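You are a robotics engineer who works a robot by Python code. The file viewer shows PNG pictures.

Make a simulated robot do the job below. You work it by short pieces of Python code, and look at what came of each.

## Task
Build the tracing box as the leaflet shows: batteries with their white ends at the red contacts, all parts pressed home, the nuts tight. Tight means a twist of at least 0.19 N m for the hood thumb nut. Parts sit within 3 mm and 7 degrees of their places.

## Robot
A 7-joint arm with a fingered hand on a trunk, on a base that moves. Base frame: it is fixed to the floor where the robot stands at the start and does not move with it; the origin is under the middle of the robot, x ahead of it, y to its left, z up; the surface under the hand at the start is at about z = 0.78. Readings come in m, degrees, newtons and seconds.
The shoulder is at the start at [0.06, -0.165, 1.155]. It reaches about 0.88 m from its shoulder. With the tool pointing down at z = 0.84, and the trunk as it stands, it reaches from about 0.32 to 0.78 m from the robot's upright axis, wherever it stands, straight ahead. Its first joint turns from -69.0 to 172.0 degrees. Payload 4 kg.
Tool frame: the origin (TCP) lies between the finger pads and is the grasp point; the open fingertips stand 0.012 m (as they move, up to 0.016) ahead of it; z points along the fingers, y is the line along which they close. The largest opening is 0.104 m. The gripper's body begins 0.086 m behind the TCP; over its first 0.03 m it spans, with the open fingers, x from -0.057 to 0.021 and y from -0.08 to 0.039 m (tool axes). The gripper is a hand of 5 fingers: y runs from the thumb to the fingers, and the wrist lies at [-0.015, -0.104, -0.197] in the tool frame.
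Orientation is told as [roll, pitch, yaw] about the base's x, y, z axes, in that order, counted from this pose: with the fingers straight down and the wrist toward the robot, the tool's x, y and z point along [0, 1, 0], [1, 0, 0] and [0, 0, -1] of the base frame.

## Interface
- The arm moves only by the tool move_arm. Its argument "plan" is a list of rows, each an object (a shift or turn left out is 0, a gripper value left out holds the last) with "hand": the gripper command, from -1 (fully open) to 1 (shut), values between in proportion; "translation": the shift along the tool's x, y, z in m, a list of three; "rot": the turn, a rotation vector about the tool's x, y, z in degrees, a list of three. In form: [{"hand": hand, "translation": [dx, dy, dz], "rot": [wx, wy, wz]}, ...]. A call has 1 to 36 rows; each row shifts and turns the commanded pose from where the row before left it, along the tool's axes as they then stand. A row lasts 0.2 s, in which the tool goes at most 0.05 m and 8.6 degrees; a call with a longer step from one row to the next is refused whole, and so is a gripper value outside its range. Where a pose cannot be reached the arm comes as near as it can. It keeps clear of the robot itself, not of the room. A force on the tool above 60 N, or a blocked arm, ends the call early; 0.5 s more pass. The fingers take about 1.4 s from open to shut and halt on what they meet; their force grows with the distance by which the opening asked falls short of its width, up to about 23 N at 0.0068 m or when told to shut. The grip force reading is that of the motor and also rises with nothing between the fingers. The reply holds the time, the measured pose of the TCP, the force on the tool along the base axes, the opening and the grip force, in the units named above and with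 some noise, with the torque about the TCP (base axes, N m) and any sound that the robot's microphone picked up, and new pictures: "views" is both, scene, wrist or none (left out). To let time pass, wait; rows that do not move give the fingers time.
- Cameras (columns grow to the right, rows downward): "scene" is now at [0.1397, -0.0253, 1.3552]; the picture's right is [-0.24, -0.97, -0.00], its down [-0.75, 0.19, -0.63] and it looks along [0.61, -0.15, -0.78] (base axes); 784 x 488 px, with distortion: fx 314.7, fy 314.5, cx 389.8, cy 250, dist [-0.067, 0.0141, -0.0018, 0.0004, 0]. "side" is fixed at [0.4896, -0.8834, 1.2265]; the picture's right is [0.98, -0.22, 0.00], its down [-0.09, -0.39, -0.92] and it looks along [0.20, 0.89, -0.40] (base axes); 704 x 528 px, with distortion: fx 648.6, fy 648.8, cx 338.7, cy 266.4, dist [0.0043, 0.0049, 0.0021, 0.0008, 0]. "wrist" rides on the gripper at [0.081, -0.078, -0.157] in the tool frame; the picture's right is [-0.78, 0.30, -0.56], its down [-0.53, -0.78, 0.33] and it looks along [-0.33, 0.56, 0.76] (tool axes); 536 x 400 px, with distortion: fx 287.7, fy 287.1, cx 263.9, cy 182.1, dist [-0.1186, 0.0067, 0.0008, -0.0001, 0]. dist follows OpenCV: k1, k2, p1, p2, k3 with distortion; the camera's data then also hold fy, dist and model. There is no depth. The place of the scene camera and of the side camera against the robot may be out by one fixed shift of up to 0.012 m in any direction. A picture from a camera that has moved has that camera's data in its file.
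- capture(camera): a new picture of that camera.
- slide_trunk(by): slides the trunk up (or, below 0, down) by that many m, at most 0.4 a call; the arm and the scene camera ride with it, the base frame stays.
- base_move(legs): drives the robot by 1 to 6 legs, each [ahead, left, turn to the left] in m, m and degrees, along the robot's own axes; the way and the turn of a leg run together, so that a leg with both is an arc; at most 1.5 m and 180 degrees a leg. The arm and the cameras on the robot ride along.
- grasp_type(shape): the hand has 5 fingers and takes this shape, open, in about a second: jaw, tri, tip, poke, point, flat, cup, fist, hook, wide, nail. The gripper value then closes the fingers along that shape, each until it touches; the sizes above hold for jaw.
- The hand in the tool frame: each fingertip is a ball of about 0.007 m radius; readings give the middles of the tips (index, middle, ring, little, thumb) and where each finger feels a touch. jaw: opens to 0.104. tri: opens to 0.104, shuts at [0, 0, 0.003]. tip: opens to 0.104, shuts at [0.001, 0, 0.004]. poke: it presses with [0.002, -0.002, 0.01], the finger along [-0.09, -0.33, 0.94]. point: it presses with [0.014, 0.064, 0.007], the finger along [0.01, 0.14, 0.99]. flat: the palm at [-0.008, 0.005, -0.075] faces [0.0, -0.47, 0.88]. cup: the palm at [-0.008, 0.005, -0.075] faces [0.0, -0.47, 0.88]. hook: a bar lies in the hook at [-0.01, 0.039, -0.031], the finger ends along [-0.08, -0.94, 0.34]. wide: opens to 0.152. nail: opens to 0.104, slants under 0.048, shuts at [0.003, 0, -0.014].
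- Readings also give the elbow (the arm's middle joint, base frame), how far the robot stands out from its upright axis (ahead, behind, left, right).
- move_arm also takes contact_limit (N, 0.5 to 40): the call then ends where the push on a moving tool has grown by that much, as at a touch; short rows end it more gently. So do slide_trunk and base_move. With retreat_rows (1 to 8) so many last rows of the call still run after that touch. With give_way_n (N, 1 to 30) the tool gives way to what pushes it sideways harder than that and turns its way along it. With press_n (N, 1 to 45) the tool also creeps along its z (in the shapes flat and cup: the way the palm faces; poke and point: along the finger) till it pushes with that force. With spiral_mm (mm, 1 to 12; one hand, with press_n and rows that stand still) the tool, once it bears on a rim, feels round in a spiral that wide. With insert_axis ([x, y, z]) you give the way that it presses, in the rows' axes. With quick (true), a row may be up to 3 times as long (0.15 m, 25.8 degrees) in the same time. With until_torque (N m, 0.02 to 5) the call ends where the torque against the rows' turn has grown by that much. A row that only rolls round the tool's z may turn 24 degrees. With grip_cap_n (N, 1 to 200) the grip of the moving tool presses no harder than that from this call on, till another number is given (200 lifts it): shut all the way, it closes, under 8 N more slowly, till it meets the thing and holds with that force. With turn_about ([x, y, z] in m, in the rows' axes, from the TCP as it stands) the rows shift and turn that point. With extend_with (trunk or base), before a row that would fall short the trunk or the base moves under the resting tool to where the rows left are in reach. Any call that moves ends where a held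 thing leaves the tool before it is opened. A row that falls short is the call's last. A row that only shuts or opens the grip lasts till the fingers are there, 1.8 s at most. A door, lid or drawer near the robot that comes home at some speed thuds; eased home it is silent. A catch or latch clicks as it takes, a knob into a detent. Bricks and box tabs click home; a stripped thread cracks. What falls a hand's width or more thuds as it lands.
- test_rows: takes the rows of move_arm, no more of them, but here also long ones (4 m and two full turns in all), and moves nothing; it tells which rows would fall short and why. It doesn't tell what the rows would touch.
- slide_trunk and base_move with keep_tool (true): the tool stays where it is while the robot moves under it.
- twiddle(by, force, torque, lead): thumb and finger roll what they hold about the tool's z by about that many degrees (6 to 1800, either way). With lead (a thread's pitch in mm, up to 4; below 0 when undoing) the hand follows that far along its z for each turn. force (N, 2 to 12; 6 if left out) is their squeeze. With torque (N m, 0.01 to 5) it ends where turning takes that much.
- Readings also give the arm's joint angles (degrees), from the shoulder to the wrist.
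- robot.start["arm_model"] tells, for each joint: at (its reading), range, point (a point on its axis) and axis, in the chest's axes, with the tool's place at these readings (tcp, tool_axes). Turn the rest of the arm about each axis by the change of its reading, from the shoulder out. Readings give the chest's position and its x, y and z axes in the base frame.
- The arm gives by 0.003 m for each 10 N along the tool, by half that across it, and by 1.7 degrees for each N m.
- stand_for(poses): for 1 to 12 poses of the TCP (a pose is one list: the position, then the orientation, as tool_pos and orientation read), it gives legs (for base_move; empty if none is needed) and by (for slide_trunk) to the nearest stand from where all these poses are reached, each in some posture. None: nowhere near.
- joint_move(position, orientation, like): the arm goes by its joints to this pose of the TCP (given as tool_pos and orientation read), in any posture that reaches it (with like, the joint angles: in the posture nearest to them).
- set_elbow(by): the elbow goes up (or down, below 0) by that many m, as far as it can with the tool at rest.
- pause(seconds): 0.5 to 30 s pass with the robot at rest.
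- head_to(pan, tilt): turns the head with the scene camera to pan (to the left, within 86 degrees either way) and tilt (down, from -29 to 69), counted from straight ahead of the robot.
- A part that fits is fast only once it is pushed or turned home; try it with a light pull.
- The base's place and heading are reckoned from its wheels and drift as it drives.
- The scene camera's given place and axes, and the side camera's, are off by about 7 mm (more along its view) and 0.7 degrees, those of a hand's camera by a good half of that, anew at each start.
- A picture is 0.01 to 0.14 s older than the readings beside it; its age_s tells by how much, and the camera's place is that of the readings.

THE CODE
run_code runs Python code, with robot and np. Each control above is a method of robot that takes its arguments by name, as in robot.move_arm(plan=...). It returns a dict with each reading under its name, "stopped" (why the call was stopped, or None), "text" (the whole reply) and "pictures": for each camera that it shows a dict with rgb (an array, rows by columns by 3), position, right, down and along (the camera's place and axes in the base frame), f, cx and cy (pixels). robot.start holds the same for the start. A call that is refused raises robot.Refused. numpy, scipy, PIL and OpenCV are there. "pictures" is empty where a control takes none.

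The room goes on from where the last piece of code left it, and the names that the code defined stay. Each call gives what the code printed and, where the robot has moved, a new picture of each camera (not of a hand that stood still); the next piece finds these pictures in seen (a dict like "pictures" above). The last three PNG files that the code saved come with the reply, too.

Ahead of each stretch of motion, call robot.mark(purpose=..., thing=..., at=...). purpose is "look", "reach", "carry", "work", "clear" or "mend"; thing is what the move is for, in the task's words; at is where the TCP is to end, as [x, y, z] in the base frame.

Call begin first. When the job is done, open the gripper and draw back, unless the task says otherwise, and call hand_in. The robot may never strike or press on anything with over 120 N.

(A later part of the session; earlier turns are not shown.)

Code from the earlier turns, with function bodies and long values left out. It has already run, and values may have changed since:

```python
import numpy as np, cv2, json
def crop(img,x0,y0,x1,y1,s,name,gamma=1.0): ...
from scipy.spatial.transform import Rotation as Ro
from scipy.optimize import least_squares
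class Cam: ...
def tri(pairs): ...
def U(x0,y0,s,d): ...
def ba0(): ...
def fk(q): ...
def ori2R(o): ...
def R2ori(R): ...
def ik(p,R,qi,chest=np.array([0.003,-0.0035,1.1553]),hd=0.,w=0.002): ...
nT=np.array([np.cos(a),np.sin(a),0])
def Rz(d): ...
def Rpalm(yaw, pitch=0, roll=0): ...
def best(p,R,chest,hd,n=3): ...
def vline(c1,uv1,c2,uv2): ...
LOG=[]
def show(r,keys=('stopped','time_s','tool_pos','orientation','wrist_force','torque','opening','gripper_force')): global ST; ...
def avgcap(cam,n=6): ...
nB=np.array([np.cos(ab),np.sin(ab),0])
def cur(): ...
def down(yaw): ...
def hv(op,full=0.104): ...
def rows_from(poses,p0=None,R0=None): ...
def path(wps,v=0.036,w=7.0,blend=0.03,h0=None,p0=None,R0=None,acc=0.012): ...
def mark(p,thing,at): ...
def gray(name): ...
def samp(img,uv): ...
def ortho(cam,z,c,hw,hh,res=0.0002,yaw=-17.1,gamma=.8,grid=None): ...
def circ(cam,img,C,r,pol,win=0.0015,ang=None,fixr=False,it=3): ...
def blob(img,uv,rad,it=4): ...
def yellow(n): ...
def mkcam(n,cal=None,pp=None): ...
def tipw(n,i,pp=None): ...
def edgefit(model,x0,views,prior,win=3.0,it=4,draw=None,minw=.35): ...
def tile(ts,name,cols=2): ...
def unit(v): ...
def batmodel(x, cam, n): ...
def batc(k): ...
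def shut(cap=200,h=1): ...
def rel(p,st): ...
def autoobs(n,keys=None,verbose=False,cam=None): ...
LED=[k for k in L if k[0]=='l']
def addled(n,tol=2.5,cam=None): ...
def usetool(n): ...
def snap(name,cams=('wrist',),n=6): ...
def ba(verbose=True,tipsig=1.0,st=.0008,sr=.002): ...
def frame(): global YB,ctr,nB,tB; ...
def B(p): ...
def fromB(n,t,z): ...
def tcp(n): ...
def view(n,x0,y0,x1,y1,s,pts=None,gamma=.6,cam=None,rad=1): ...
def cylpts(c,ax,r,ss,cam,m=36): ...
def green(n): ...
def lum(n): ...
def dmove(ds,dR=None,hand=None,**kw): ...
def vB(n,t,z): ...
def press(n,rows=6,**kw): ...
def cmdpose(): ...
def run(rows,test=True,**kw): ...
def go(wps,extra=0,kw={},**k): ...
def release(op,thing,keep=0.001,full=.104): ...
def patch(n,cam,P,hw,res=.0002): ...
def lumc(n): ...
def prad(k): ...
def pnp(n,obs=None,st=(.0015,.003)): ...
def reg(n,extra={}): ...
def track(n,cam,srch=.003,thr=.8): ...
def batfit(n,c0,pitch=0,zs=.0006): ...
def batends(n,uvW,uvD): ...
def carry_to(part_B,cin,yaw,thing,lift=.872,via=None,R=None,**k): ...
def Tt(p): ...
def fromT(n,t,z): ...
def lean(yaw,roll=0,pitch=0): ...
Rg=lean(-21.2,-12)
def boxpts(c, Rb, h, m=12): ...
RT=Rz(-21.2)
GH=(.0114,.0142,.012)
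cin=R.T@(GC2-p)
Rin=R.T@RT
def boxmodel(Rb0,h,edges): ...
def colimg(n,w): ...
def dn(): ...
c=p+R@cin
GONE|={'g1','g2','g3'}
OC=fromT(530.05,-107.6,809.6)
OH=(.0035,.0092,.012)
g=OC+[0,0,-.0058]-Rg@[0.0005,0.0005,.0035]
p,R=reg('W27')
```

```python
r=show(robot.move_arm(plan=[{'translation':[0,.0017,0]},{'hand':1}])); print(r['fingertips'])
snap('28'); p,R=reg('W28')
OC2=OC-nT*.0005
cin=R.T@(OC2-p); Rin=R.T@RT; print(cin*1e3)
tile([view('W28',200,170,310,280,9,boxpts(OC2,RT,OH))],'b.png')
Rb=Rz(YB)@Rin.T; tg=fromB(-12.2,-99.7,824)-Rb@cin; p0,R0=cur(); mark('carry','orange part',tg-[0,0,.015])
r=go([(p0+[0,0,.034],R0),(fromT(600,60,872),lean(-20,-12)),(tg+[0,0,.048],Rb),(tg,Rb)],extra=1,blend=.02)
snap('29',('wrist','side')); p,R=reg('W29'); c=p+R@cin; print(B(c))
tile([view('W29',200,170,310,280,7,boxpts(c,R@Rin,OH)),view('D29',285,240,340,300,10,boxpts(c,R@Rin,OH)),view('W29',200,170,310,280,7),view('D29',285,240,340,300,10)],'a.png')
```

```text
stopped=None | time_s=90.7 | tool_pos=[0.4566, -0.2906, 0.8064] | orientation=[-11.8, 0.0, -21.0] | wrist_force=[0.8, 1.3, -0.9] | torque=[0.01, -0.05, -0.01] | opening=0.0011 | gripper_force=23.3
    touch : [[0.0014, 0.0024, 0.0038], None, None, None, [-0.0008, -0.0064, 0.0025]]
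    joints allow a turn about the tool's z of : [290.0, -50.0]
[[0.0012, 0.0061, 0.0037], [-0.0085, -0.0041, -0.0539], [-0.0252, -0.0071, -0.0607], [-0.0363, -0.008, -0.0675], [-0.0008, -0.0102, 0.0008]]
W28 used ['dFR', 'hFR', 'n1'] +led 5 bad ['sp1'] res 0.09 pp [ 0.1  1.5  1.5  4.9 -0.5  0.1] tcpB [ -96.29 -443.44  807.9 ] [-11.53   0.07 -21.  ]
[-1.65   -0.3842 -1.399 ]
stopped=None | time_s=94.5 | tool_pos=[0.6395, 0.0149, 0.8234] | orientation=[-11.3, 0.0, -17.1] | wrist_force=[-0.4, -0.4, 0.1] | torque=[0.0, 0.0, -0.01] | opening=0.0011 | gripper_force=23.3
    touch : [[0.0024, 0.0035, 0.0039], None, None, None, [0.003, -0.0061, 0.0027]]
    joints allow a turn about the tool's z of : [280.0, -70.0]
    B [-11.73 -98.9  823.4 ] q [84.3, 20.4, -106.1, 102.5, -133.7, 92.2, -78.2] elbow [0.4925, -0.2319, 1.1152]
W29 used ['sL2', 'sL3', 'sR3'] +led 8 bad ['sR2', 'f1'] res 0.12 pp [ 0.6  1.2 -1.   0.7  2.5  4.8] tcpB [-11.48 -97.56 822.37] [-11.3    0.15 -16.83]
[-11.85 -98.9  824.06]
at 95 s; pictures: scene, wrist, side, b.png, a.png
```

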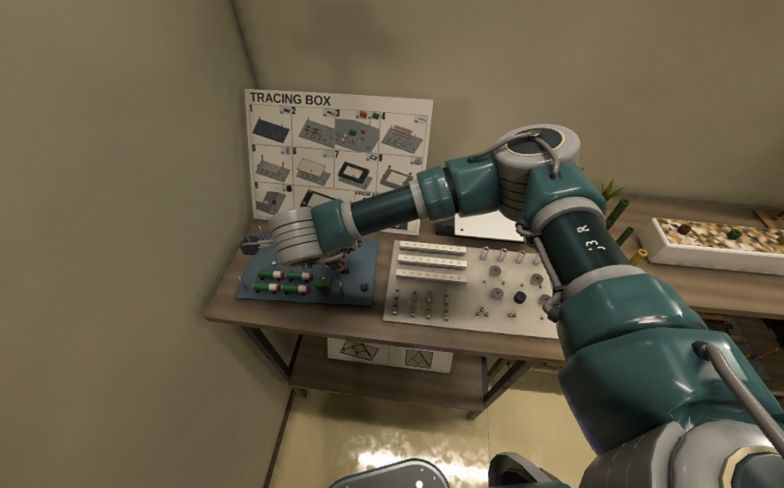

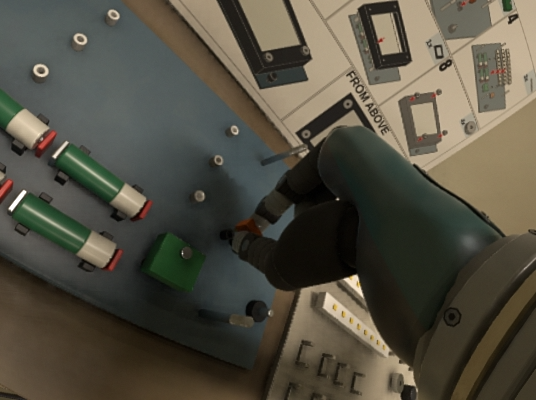

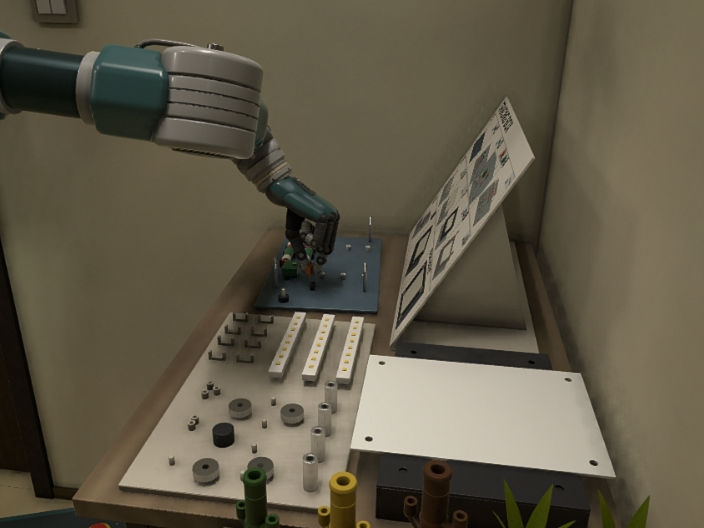

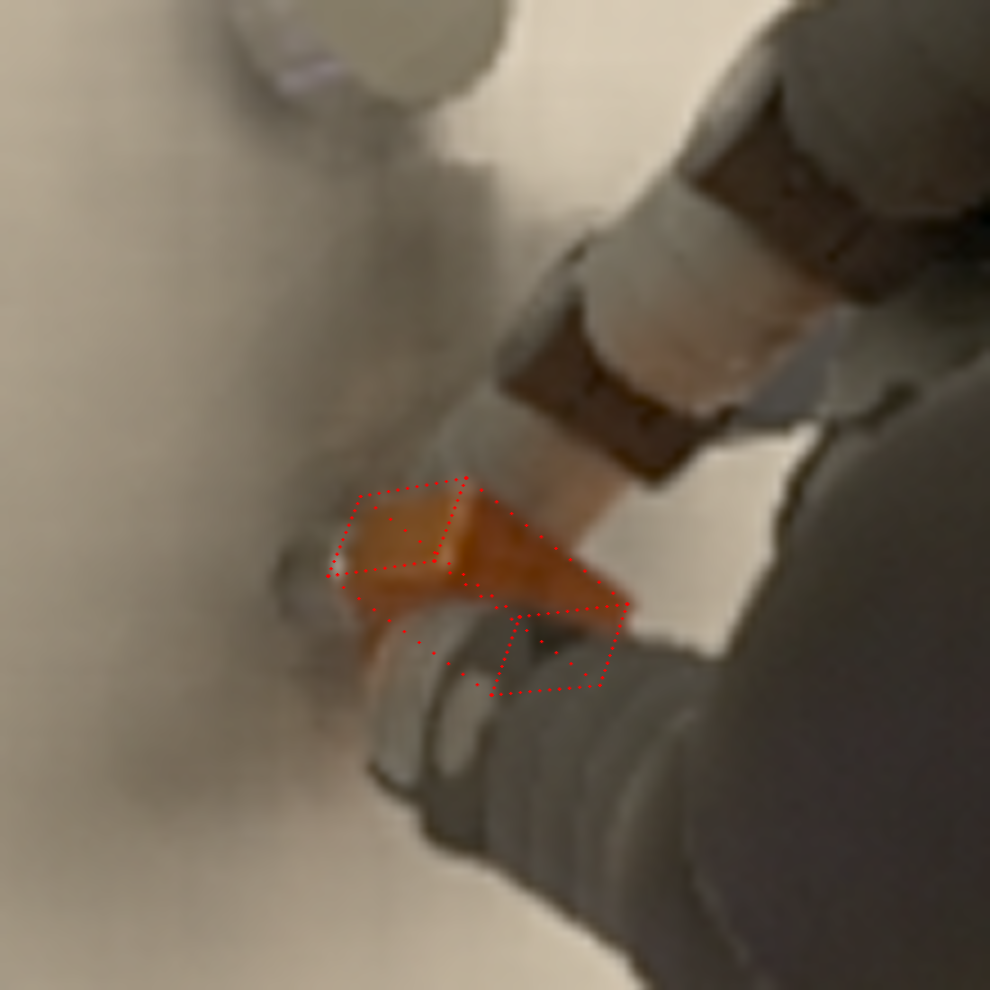

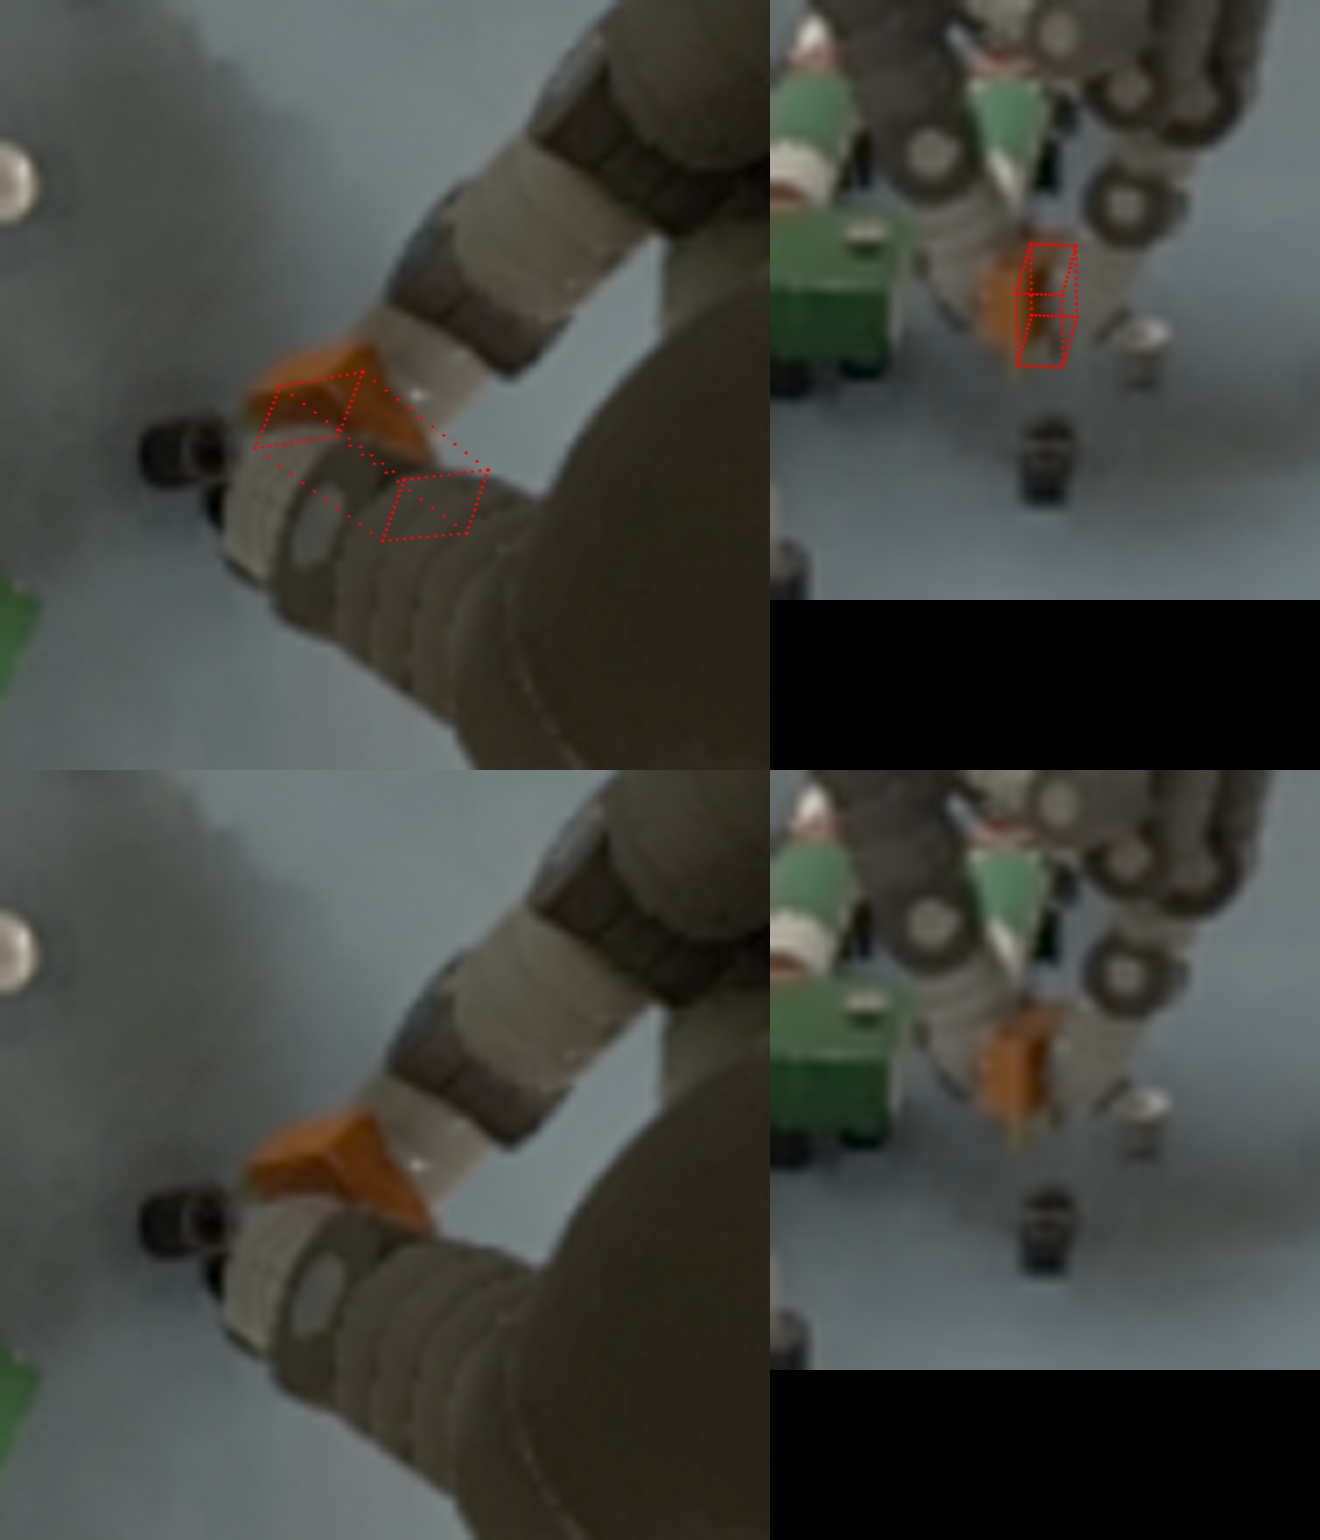

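```python
TRAY=set(LED)|{'sp1','sp2','sp3','sp4','n1','n2','n3','n4'}
GONE|=TRAY|{'f1','f2'}
p,R=reg('W29')
tile([view('W29',222,205,277,250,13,gamma=.5),view('D29',298,255,323,292,16,gamma=.5),view('W29',150,100,300,340,3)],'a.png')
```

```text
W29 used ['sL2', 'sL3', 'sR3'] +led 8 bad ['sR2'] res 0.11 pp [ 0.9  1.4 -1.2 -1.1  2.2  3.7] tcpB [-11.31 -97.33 822.18] [-11.39   0.1  -16.89]
at 95 s; pictures: a.png
```

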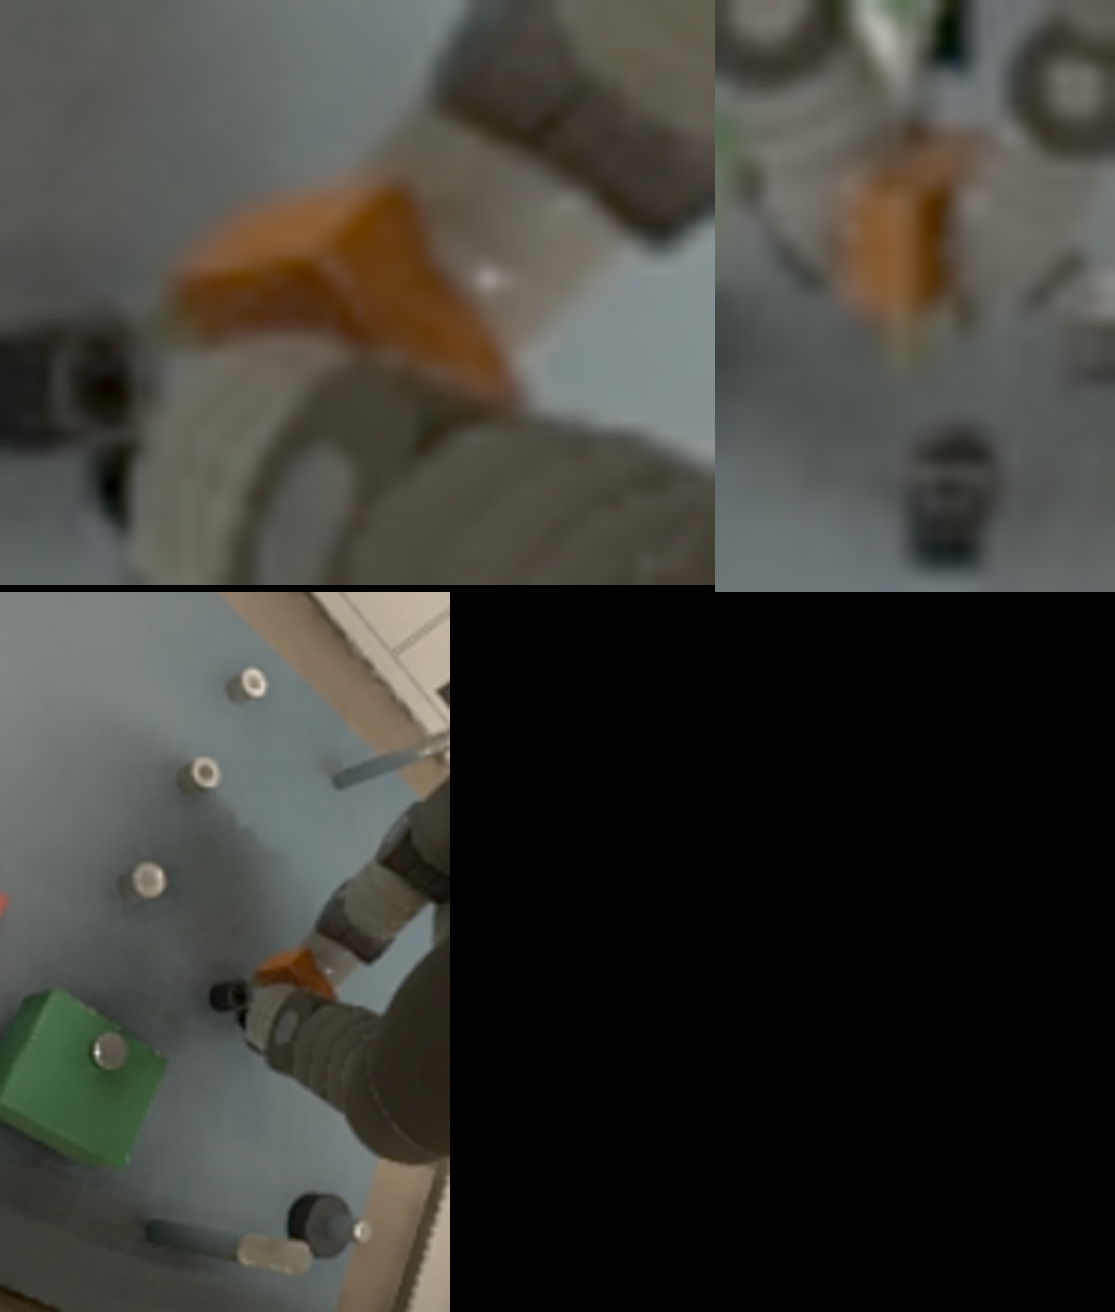

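```python
_ao=autoobs
def autoobs(n,keys=None,verbose=False,cam=None): return _ao(n,keys,verbose,cam) if keys else {}
p,R=reg('W29',U(150,100,3,dict(sR1=(149,287),sR2=(205,181),sR3=(253,90),shaft=(361,639),f1=(238,402),bBR=(338,188))))
def corner(h,k): return np.array([{'F':-1,'B':1}[k[1]]*h[0],{'R':-1,'L':1}[k[2]]*h[1],0 if k[0]=='t' else -h[2]])
def posefit(x0,R0,obs,prior=(.003,.3),lines=[]):
    def f(x):
        Rb=Ro.from_rotvec(x[3:]).as_matrix()@R0; r=[(x[:3]-x0)/prior[0],x[3:]/prior[1]]
        for n,P,uv,s in obs: r.append((mkcam(n).proj(x[:3]+Rb@P)[0]-uv)/s)
        for n,Pa,Pb,uv,s in lines:
            a,b=mkcam(n).proj(x[:3]+np.array([Pa,Pb])@Rb.T); d=unit(b-a); r.append([((uv-a)[0]*d[1]-(uv-a)[1]*d[0])/s])
        return np.concatenate(r)
    o=least_squares(f,np.r_[x0,0,0,0],x_scale=[.001]*3+[.05]*3,loss='soft_l1'); print('res',o.fun[6:].round(1))
    return o.x[:3],Ro.from_rotvec(o.x[3:]).as_matrix()@R0
ow=U(222,205,13,dict(tBL=(400,180),tFL=(315,260),bFL=(175,280),bBL=(262,203),e1=(520,400),e2=(390,355)))
od=U(298,255,16,dict(tBL=(260,140),tFL=(197,133),tFR=(130,190),tBR=(197,198),bBR=(200,318),bFR=(133,310),pR=(188,368),pL=(248,325)))
obs=[('W29',corner(OH,k),v,.5) for k,v in ow.items() if k[0] in 'tb']+[('D29',corner(OH,k),v,.5) for k,v in od.items() if k[0] in 'tb']+[('D29',np.array([0,-.005,-.0195]),od['pR'],.5),('D29',np.array([0,.005,-.0195]),od['pL'],.5)]
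c,Ro_=posefit(p+R@cin,Rz(YB-25),obs,lines=[('W29',corner(OH,'tBL'),corner(OH,'tBR'),ow['e1'],.5),('W29',corner(OH,'tFL'),corner(OH,'tFR'),ow['e2'],.5)])
print(B(c),Ro.from_matrix(Rz(YB).T@Ro_).as_euler('xyz',degrees=True))
pins=np.array([c+Ro_@[0,s,-z] for s in(.005,-.005) for z in np.linspace(.012,.0195,6)])
tile([view('W29',222,205,277,250,13,np.vstack([boxpts(c,Ro_,OH),pins]),.5),view('D29',298,255,323,292,16,np.vstack([boxpts(c,Ro_,OH),pins]),.5)],'a.png')
```

```text
W29 used ['sL2', 'sL3', 'sR2', 'sR3', 'sR1', 'shaft', 'f1'] +led 0 bad ['bBR'] res 0.2 pp [-0.4  1.7 -0.7  0.2  0.2  0.6] tcpB [-12.58 -97.41 822.69] [-11.29   0.01 -17.07]
res [ 0.5  0.4  0.3 -0.1 -0.4  0.2 -0.6  0.7  4.4 -0.6  4.6 -1.2  0.  -0.1 -0.6  0.4 -0.1 -0.   0.5 -0.5  1.   0.1  0.4  0.8 -0.8  2.4]
[-14.2  -95.41 825.4 ] [ -0.3752  -2.8349 -25.2941]
at 95 s; pictures: a.png
```

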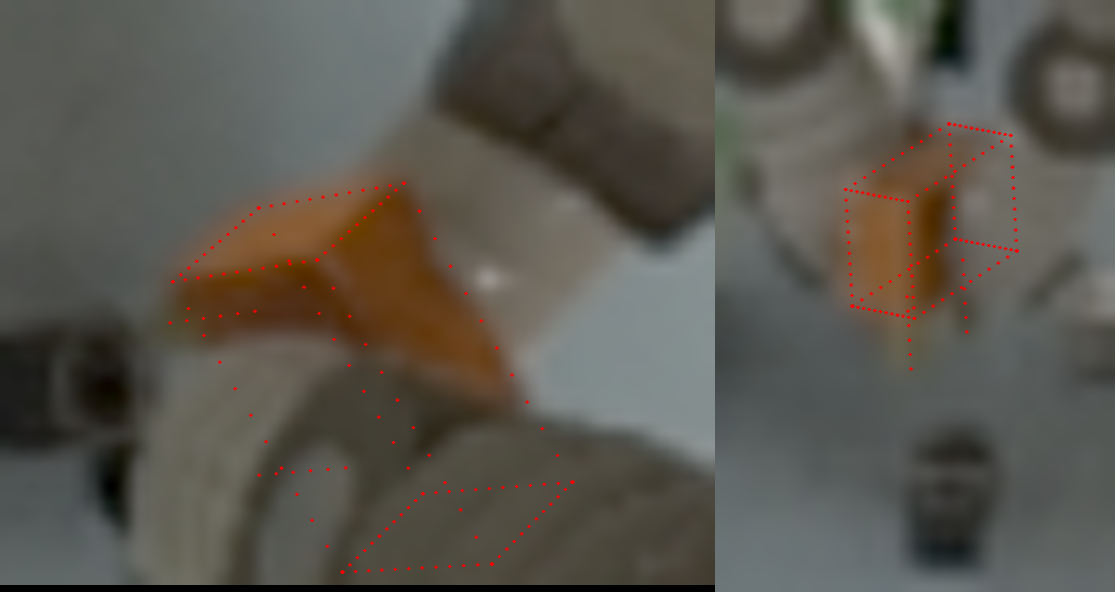

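```python
obs=[o for o in obs if not(o[0]=='D29' and o[1][1]>0 and o[1][2]==0)]
c,Ro_=posefit(c,Ro_,obs,lines=[('W29',corner(OH,'tBL'),corner(OH,'tBR'),ow['e1'],.5),('W29',corner(OH,'tFL'),corner(OH,'tFR'),ow['e2'],.7)])
print(B(c),Ro.from_matrix(Rz(YB).T@Ro_).as_euler('xyz',degrees=True))
cin=R.T@(c-p); Rin=R.T@Ro_
Rb=Rz(YB)@Rin.T; tg=fromB(-12.2,-99.7,820.5)-Rb@cin; mark('mend','orange part',tg)
r=go([(tg,Rb)],extra=1)
snap('30',('wrist','side')); p,R=reg('W30'); c=p+R@cin; Ro_=R@Rin; print(B(c))
def opts(c,Ro_): return np.vstack([boxpts(c,Ro_,OH),[c+Ro_@[0,s,-z] for s in(.005,-.005) for z in np.linspace(.012,.0195,6)]])
tile([view('W30',222,205,277,250,13,opts(c,Ro_),.5),view('D30',298,257,323,294,16,opts(c,Ro_),.5),view('W30',222,205,277,250,13,None,.5),view('D30',298,257,323,294,16,None,.5)],'a.png')
```

```text
res [ 0.6  0.3  0.3 -0.3 -0.5 -0.1 -0.6  0.5  0.  -0.2 -0.6  0.3 -0.2 -0.1  0.5 -0.7  0.9 -0.1  0.4  0.6 -0.8  1.7]
[-14.2  -95.33 825.47] [ -0.238   -2.6657 -25.4763]
stopped=None | time_s=96.3 | tool_pos=[0.6409, 0.0123, 0.8174] | orientation=[-10.1, 2.1, 8.4] | wrist_force=[-0.3, -0.7, -0.5] | torque=[-0.02, 0.01, 0.0] | opening=0.001 | gripper_force=23.6
    touch : [[0.0012, 0.0037, 0.0045], None, None, None, [-0.0009, -0.0049, 0.0027]]
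    joints allow a turn about the tool's z of : [300.0, -50.0]
    B [  -9.62 -100.97  817.4 ] q [86.6, 28.3, -109.5, 108.0, -137.9, 73.0, -98.1] elbow [0.474, -0.278, 1.1266]
W30 used ['sL2', 'sL3', 'sR2', 'sR3', 'shaft'] +led 0 bad [] res 0.08 pp [-0.3  0.2 -0.2  1.5  0.1 -2.3] tcpB [  -9.93 -100.83  817.21] [-10.01   2.09   8.27]
[-12.17 -99.66 820.09]
at 96 s; pictures: scene, wrist, side, a.png
```

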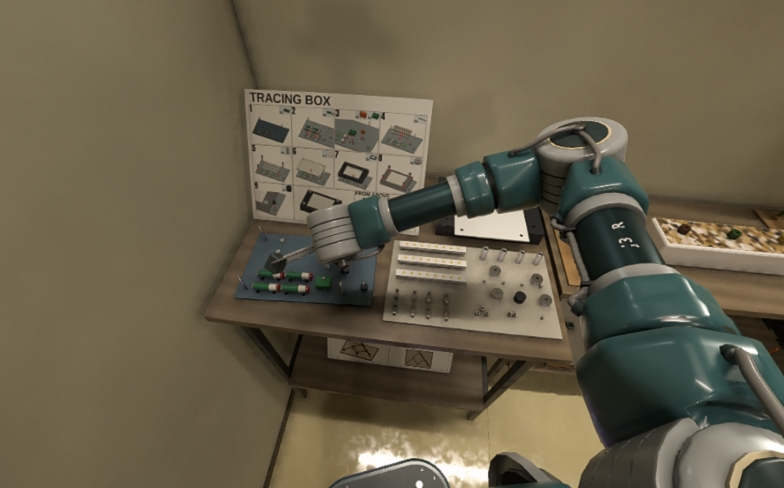

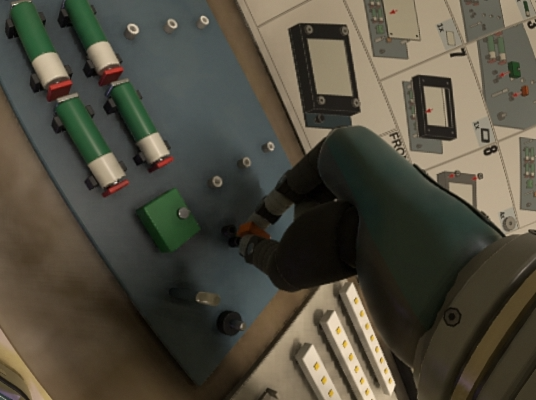

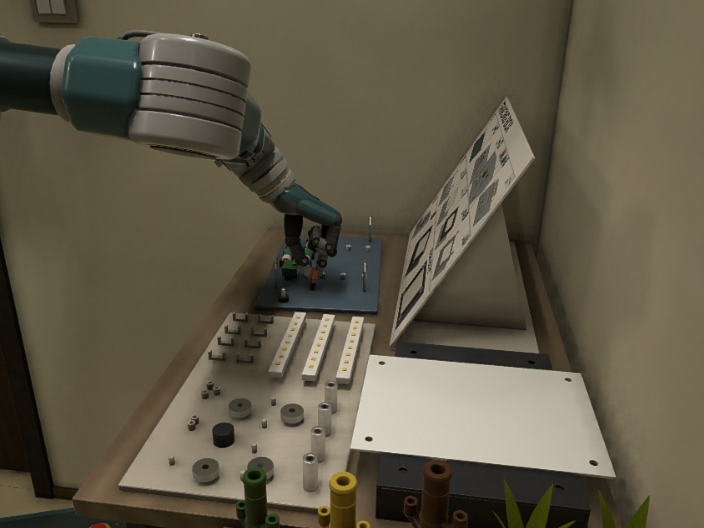

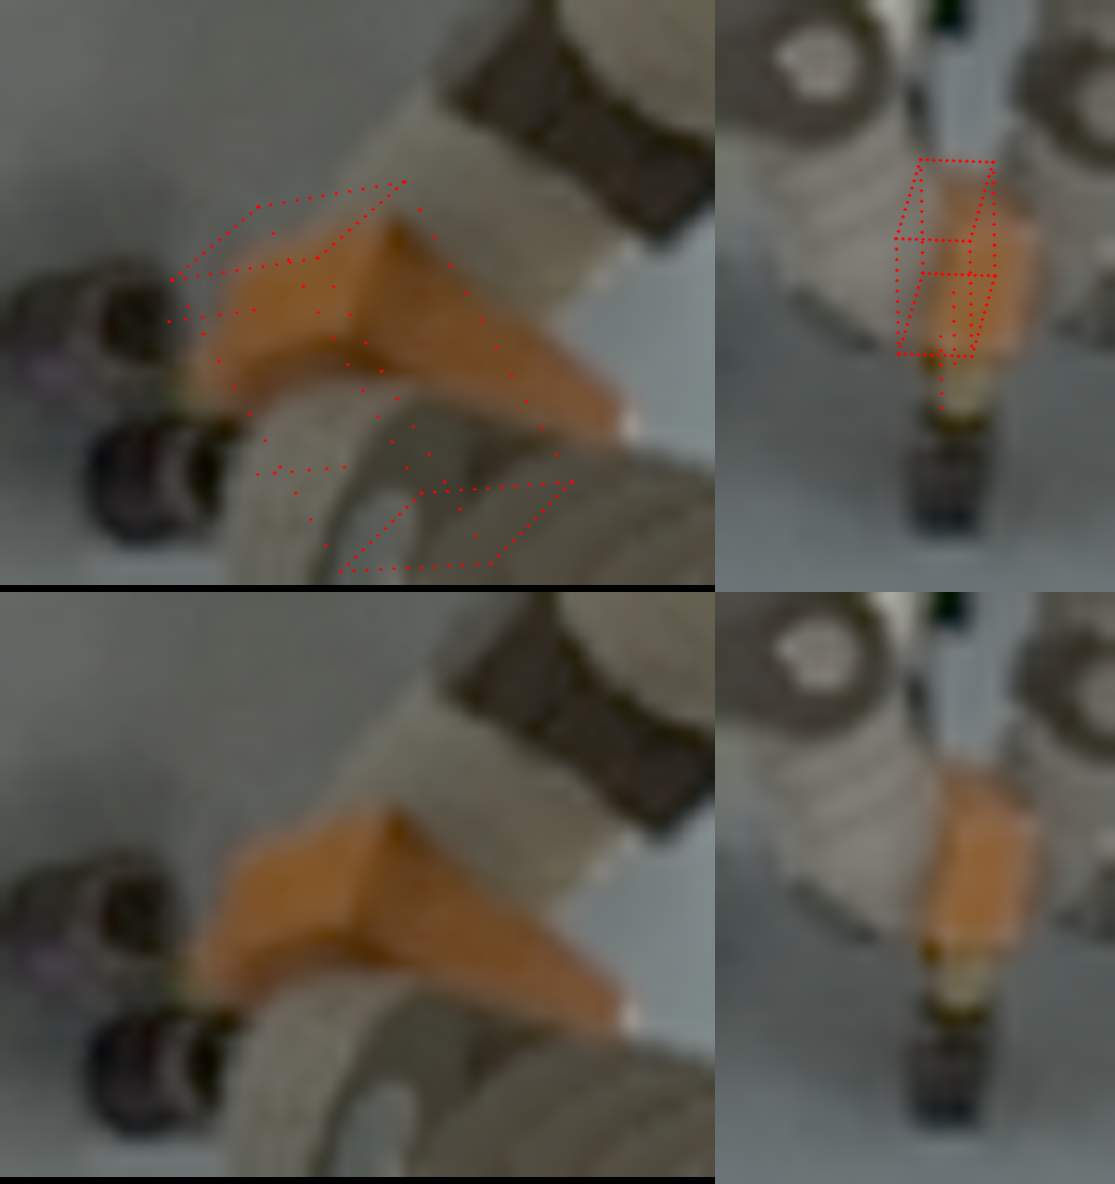

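```python
print(LOG[-2]['fingertips'],LOG[-1]['fingertips'])
r=show(robot.move_arm(plan=[{'hand':1},{'hand':1}],grip_cap_n=10)); print(r['fingertips'])
snap('31',('wrist','side')); p,R=reg('W31')
tile([view('W31',222,205,277,250,13,None,.5),view('D31',298,257,323,294,16,None,.5)],'a.png')
```

```text
[[0.0012, 0.0061, 0.0037], [-0.0084, -0.0015, -0.0587], [-0.0256, -0.0034, -0.0656], [-0.0365, -0.0062, -0.07], [0.0055, -0.0098, 0.0018]] [[0.0008, 0.0071, 0.0035], [-0.0084, -0.0015, -0.0587], [-0.0256, -0.0034, -0.0656], [-0.0365, -0.0062, -0.07], [0.0003, -0.0092, 0.0015]]
stopped=None | time_s=97.1 | tool_pos=[0.6408, 0.0122, 0.8171] | orientation=[-10.1, 2.1, 8.4] | wrist_force=[-0.5, 0.5, 0.0] | torque=[0.0, 0.01, -0.02] | opening=0.0029 | gripper_force=11.0
    mean force : [0.23, -0.04, 0.14]
    touch : [[0.0061, 0.0019, 0.0038], None, None, None, [0.0025, -0.0055, 0.003]]
    joints allow a turn about the tool's z of : [300.0, -50.0]
[[0.0073, 0.0057, 0.0044], [-0.0084, -0.0015, -0.0587], [-0.0256, -0.0034, -0.0656], [-0.0365, -0.0062, -0.07], [-0.0012, -0.009, 0.0019]]
W31 used ['sL2', 'sR2', 'sR3', 'shaft'] +led 0 bad [] res 0.06 pp [ 0.1  0.8 -0.3  0.6  1.3 -0.4] tcpB [  -9.79 -100.28  816.82] [-10.06   2.17   8.38]
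at 97 s; pictures: scene, wrist, side, a.png
```

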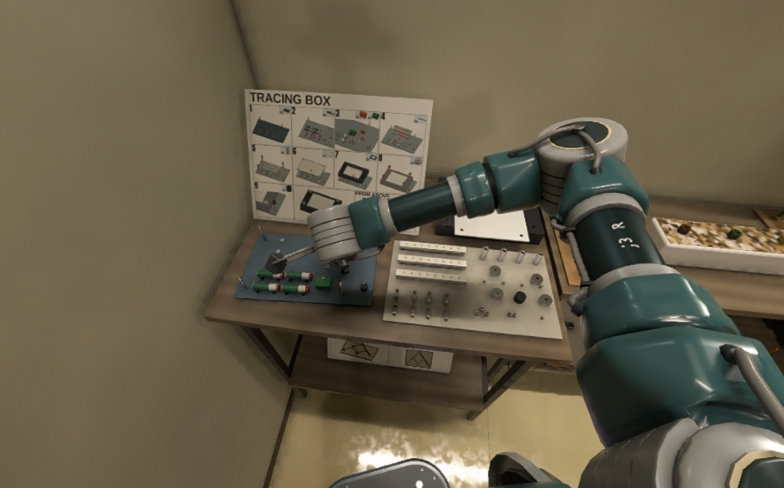

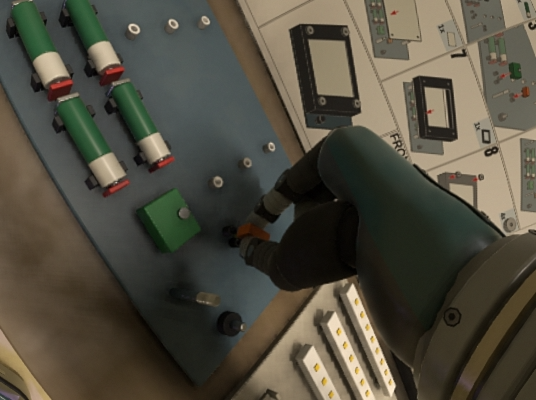

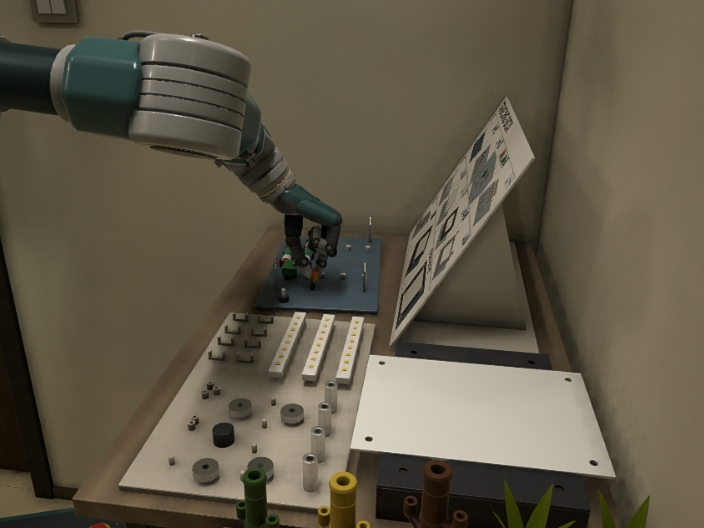

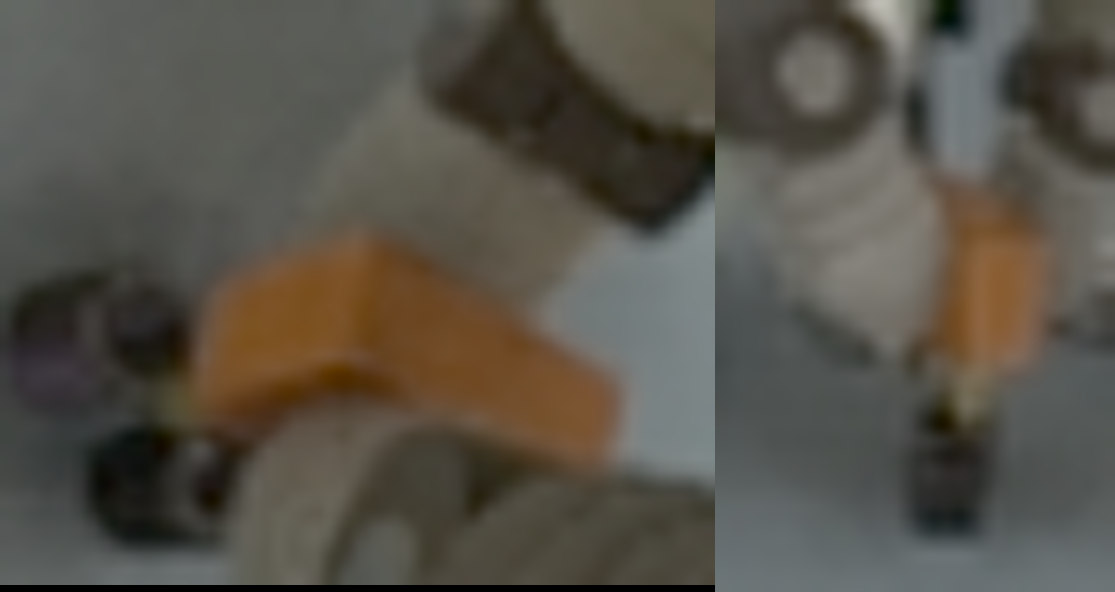

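```python
ow=U(222,205,13,dict(tBL=(374,238),tFL=(358,365),bFL=(197,403),bBL=(222,277),tBR=(622,390),pL=(160,410)))
od=U(298,257,16,dict(tFR=(263,238),tBR=(335,237),bBR=(320,368),bFR=(245,368),tFL=(225,180),pR=(253,420),pL=(207,368)))
def oobs(n,ow,od): return [(cn+n,corner(OH,k) if k[0]!='p' else np.array([0,.005 if k[1]=='L' else -.005,-.0195]),v,.5) for cn,o in(('W',ow),('D',od)) for k,v in o.items()]
c,Ro_=posefit(p+R@cin,Rz(YB+30),oobs('31',ow,od))
print(B(c),Ro.from_matrix(Rz(YB).T@Ro_).as_euler('xyz',degrees=True),[B(c+Ro_@[0,s,-.0195]) for s in(.005,-.005)])
r=show(robot.pause(seconds=.5)); print(r['fingertips']); snap('32',('wrist','side')); reg('W32')
tile([view('W31',222,205,277,250,13,opts(c,Ro_),.5),view('D31',298,257,323,294,16,opts(c,Ro_),.5),view('W32',222,205,277,250,13,opts(c,Ro_),.5),view('D32',298,257,323,294,16,opts(c,Ro_),.5)],'a.png')
```

```text
res [ 1.1 -0.3 -0.3 -0.5 -0.6  0.4 -0.3  1.1  0.2 -0.5  1.4 -0.9  0.1  1.8 -0.6  1.4 -0.9 -0.6  0.2 -0.  -5.2 -0.8 -0.3 -0.2  0.1  0.9]
[  -9.45 -101.02  819.65] [ 2.2119  8.1607 31.7222] [array([-14.8 , -97.57, 800.56]), array([  -9.6 , -106.1 ,  800.18])]
stopped=None | time_s=97.6 | tool_pos=[0.6408, 0.0122, 0.8171] | orientation=[-10.1, 2.1, 8.4] | wrist_force=[-0.1, -0.6, 0.2] | torque=[0.0, 0.01, 0.02] | opening=0.0028 | gripper_force=10.1
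    mean force : [0.07, 0.41, -0.03]
    touch : [[0.0017, 0.0023, 0.0044], None, None, None, [-0.0004, -0.0064, 0.0033]]
[[0.0007, 0.0061, 0.0034], [-0.0084, -0.0015, -0.0587], [-0.0256, -0.0034, -0.0656], [-0.0365, -0.0062, -0.07], [0.0007, -0.0113, 0.0025]]
W32 used ['sL2', 'sL3', 'sR2', 'sR3', 'shaft'] +led 0 bad [] res 0.06 pp [ 0.1  0.8 -0.3  0.7  0.9 -0.2] tcpB [  -9.8  -100.26  816.8 ] [-10.05   2.15   8.39]
at 98 s; pictures: scene, wrist, side, a.png
```

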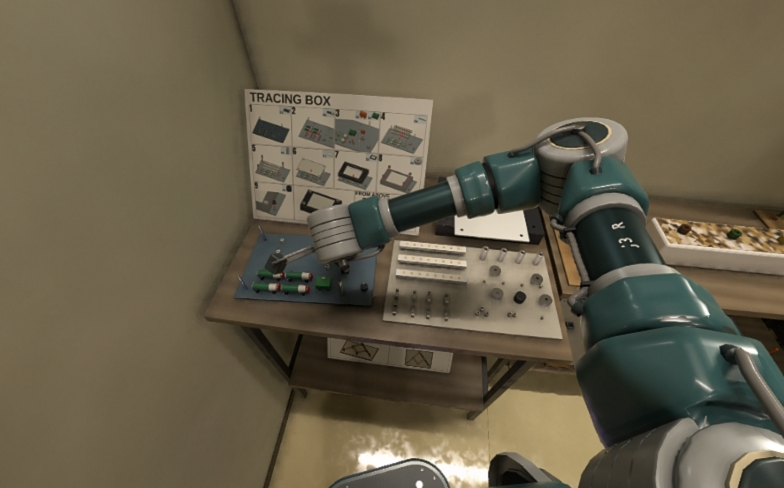

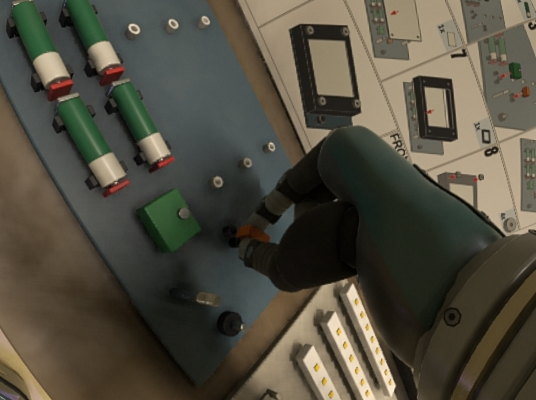

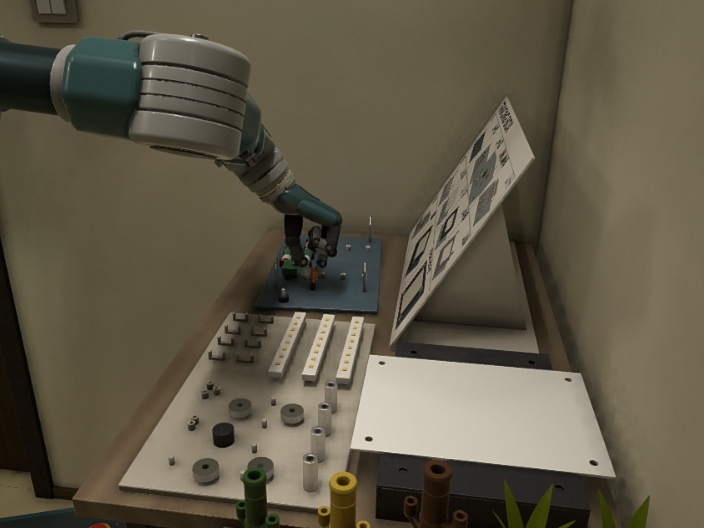

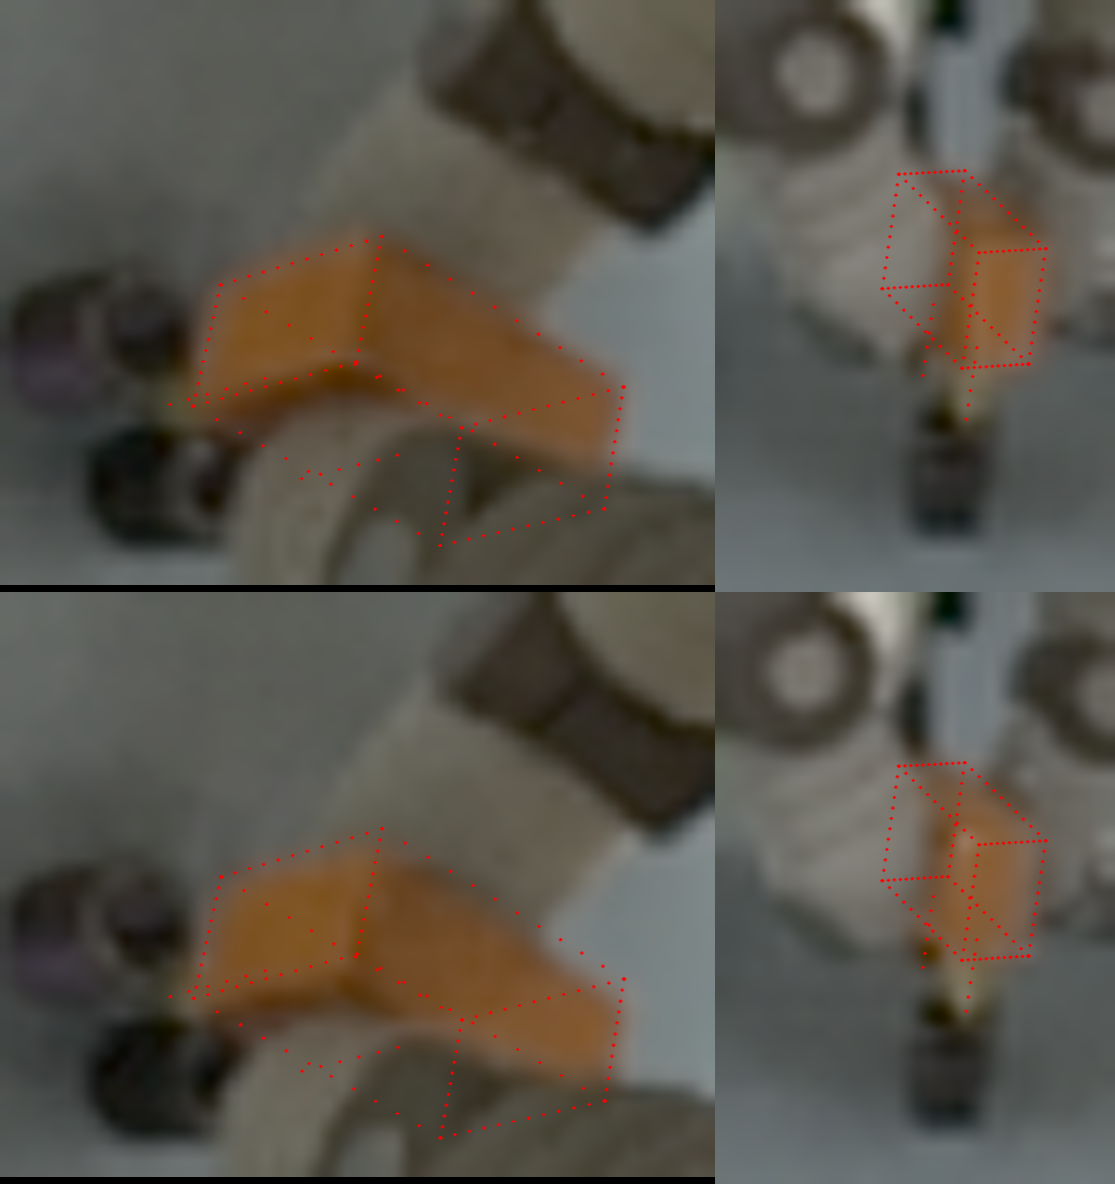

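```python
ow=U(222,205,13,dict(tBL=(378,268),tFL=(345,393),bFL=(195,420),bBL=(220,295),tBR=(625,418)))
od=U(298,257,16,dict(tFR=(247,250),tBR=(323,248),bBR=(307,370),bFR=(232,370),pR=(243,420),pL=(210,370)))
p,R=tcp('W32'); c,Ro_=posefit(c,Ro_,oobs('32',ow,od))
print(B(c),Ro.from_matrix(Rz(YB).T@Ro_).as_euler('xyz',degrees=True))
cin=R.T@(c-p); Rin=R.T@Ro_
Rb=Rz(YB)@Rin.T; tg=fromB(-12.2,-99.7,819.5)-Rb@cin; mark('mend','orange part',tg)
r=go([(tg,Rb)],extra=1); print(r['fingertips'])
snap('33',('wrist','side')); p,R=reg('W33'); c=p+R@cin; Ro_=R@Rin; print(B(c))
tile([view('W33',222,205,277,250,13,opts(c,Ro_),.5),view('D33',298,257,323,294,16,opts(c,Ro_),.5),view('W33',222,205,277,250,13,None,.5),view('D33',298,257,323,294,16,None,.5)],'a.png')
```

```text
res [ 0.3 -0.5  0.3 -0.1 -1.   0.1  0.5  0.5 -0.2 -0.1 -0.   0.7 -1.1 -0.1 -0.2 -1.   0.7  0.1  0.6 -0.1 -0.5  0.7]
[ -10.83 -101.96  819.88] [ 1.9131  4.1786 31.0161]
stopped=None | time_s=99.5 | tool_pos=[0.6414, 0.014, 0.8171] | orientation=[-11.5, -1.9, -22.8] | wrist_force=[-0.1, 0.0, 1.0] | torque=[-0.01, 0.0, 0.05] | opening=0.0021 | gripper_force=10.3
    touch : [[0.0019, 0.0026, 0.0043], None, None, None, [0.0, -0.0048, 0.0038]]
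    joints allow a turn about the tool's z of : [270.0, -80.0]
    B [ -9.65 -99.2  817.1 ] q [82.8, 18.6, -106.1, 100.3, -134.3, 95.8, -73.5] elbow [0.4908, -0.2218, 1.104]
[[0.0015, 0.0066, 0.0045], [-0.0084, -0.0015, -0.0587], [-0.0256, -0.0034, -0.0656], [-0.0365, -0.0062, -0.07], [0.0001, -0.011, 0.0031]]
W33 used ['sL2', 'sL3', 'sR2', 'sR3', 'shaft', 'tFR'] +led 0 bad [] res 0.07 pp [-0.   0.2 -1.  -3.2  0.1 -0.3] tcpB [ -9.72 -98.98 816.12] [-11.67  -1.96 -22.81]
[-11.7  -99.79 819.1 ]
at 100 s; pictures: scene, wrist, side, a.png
```

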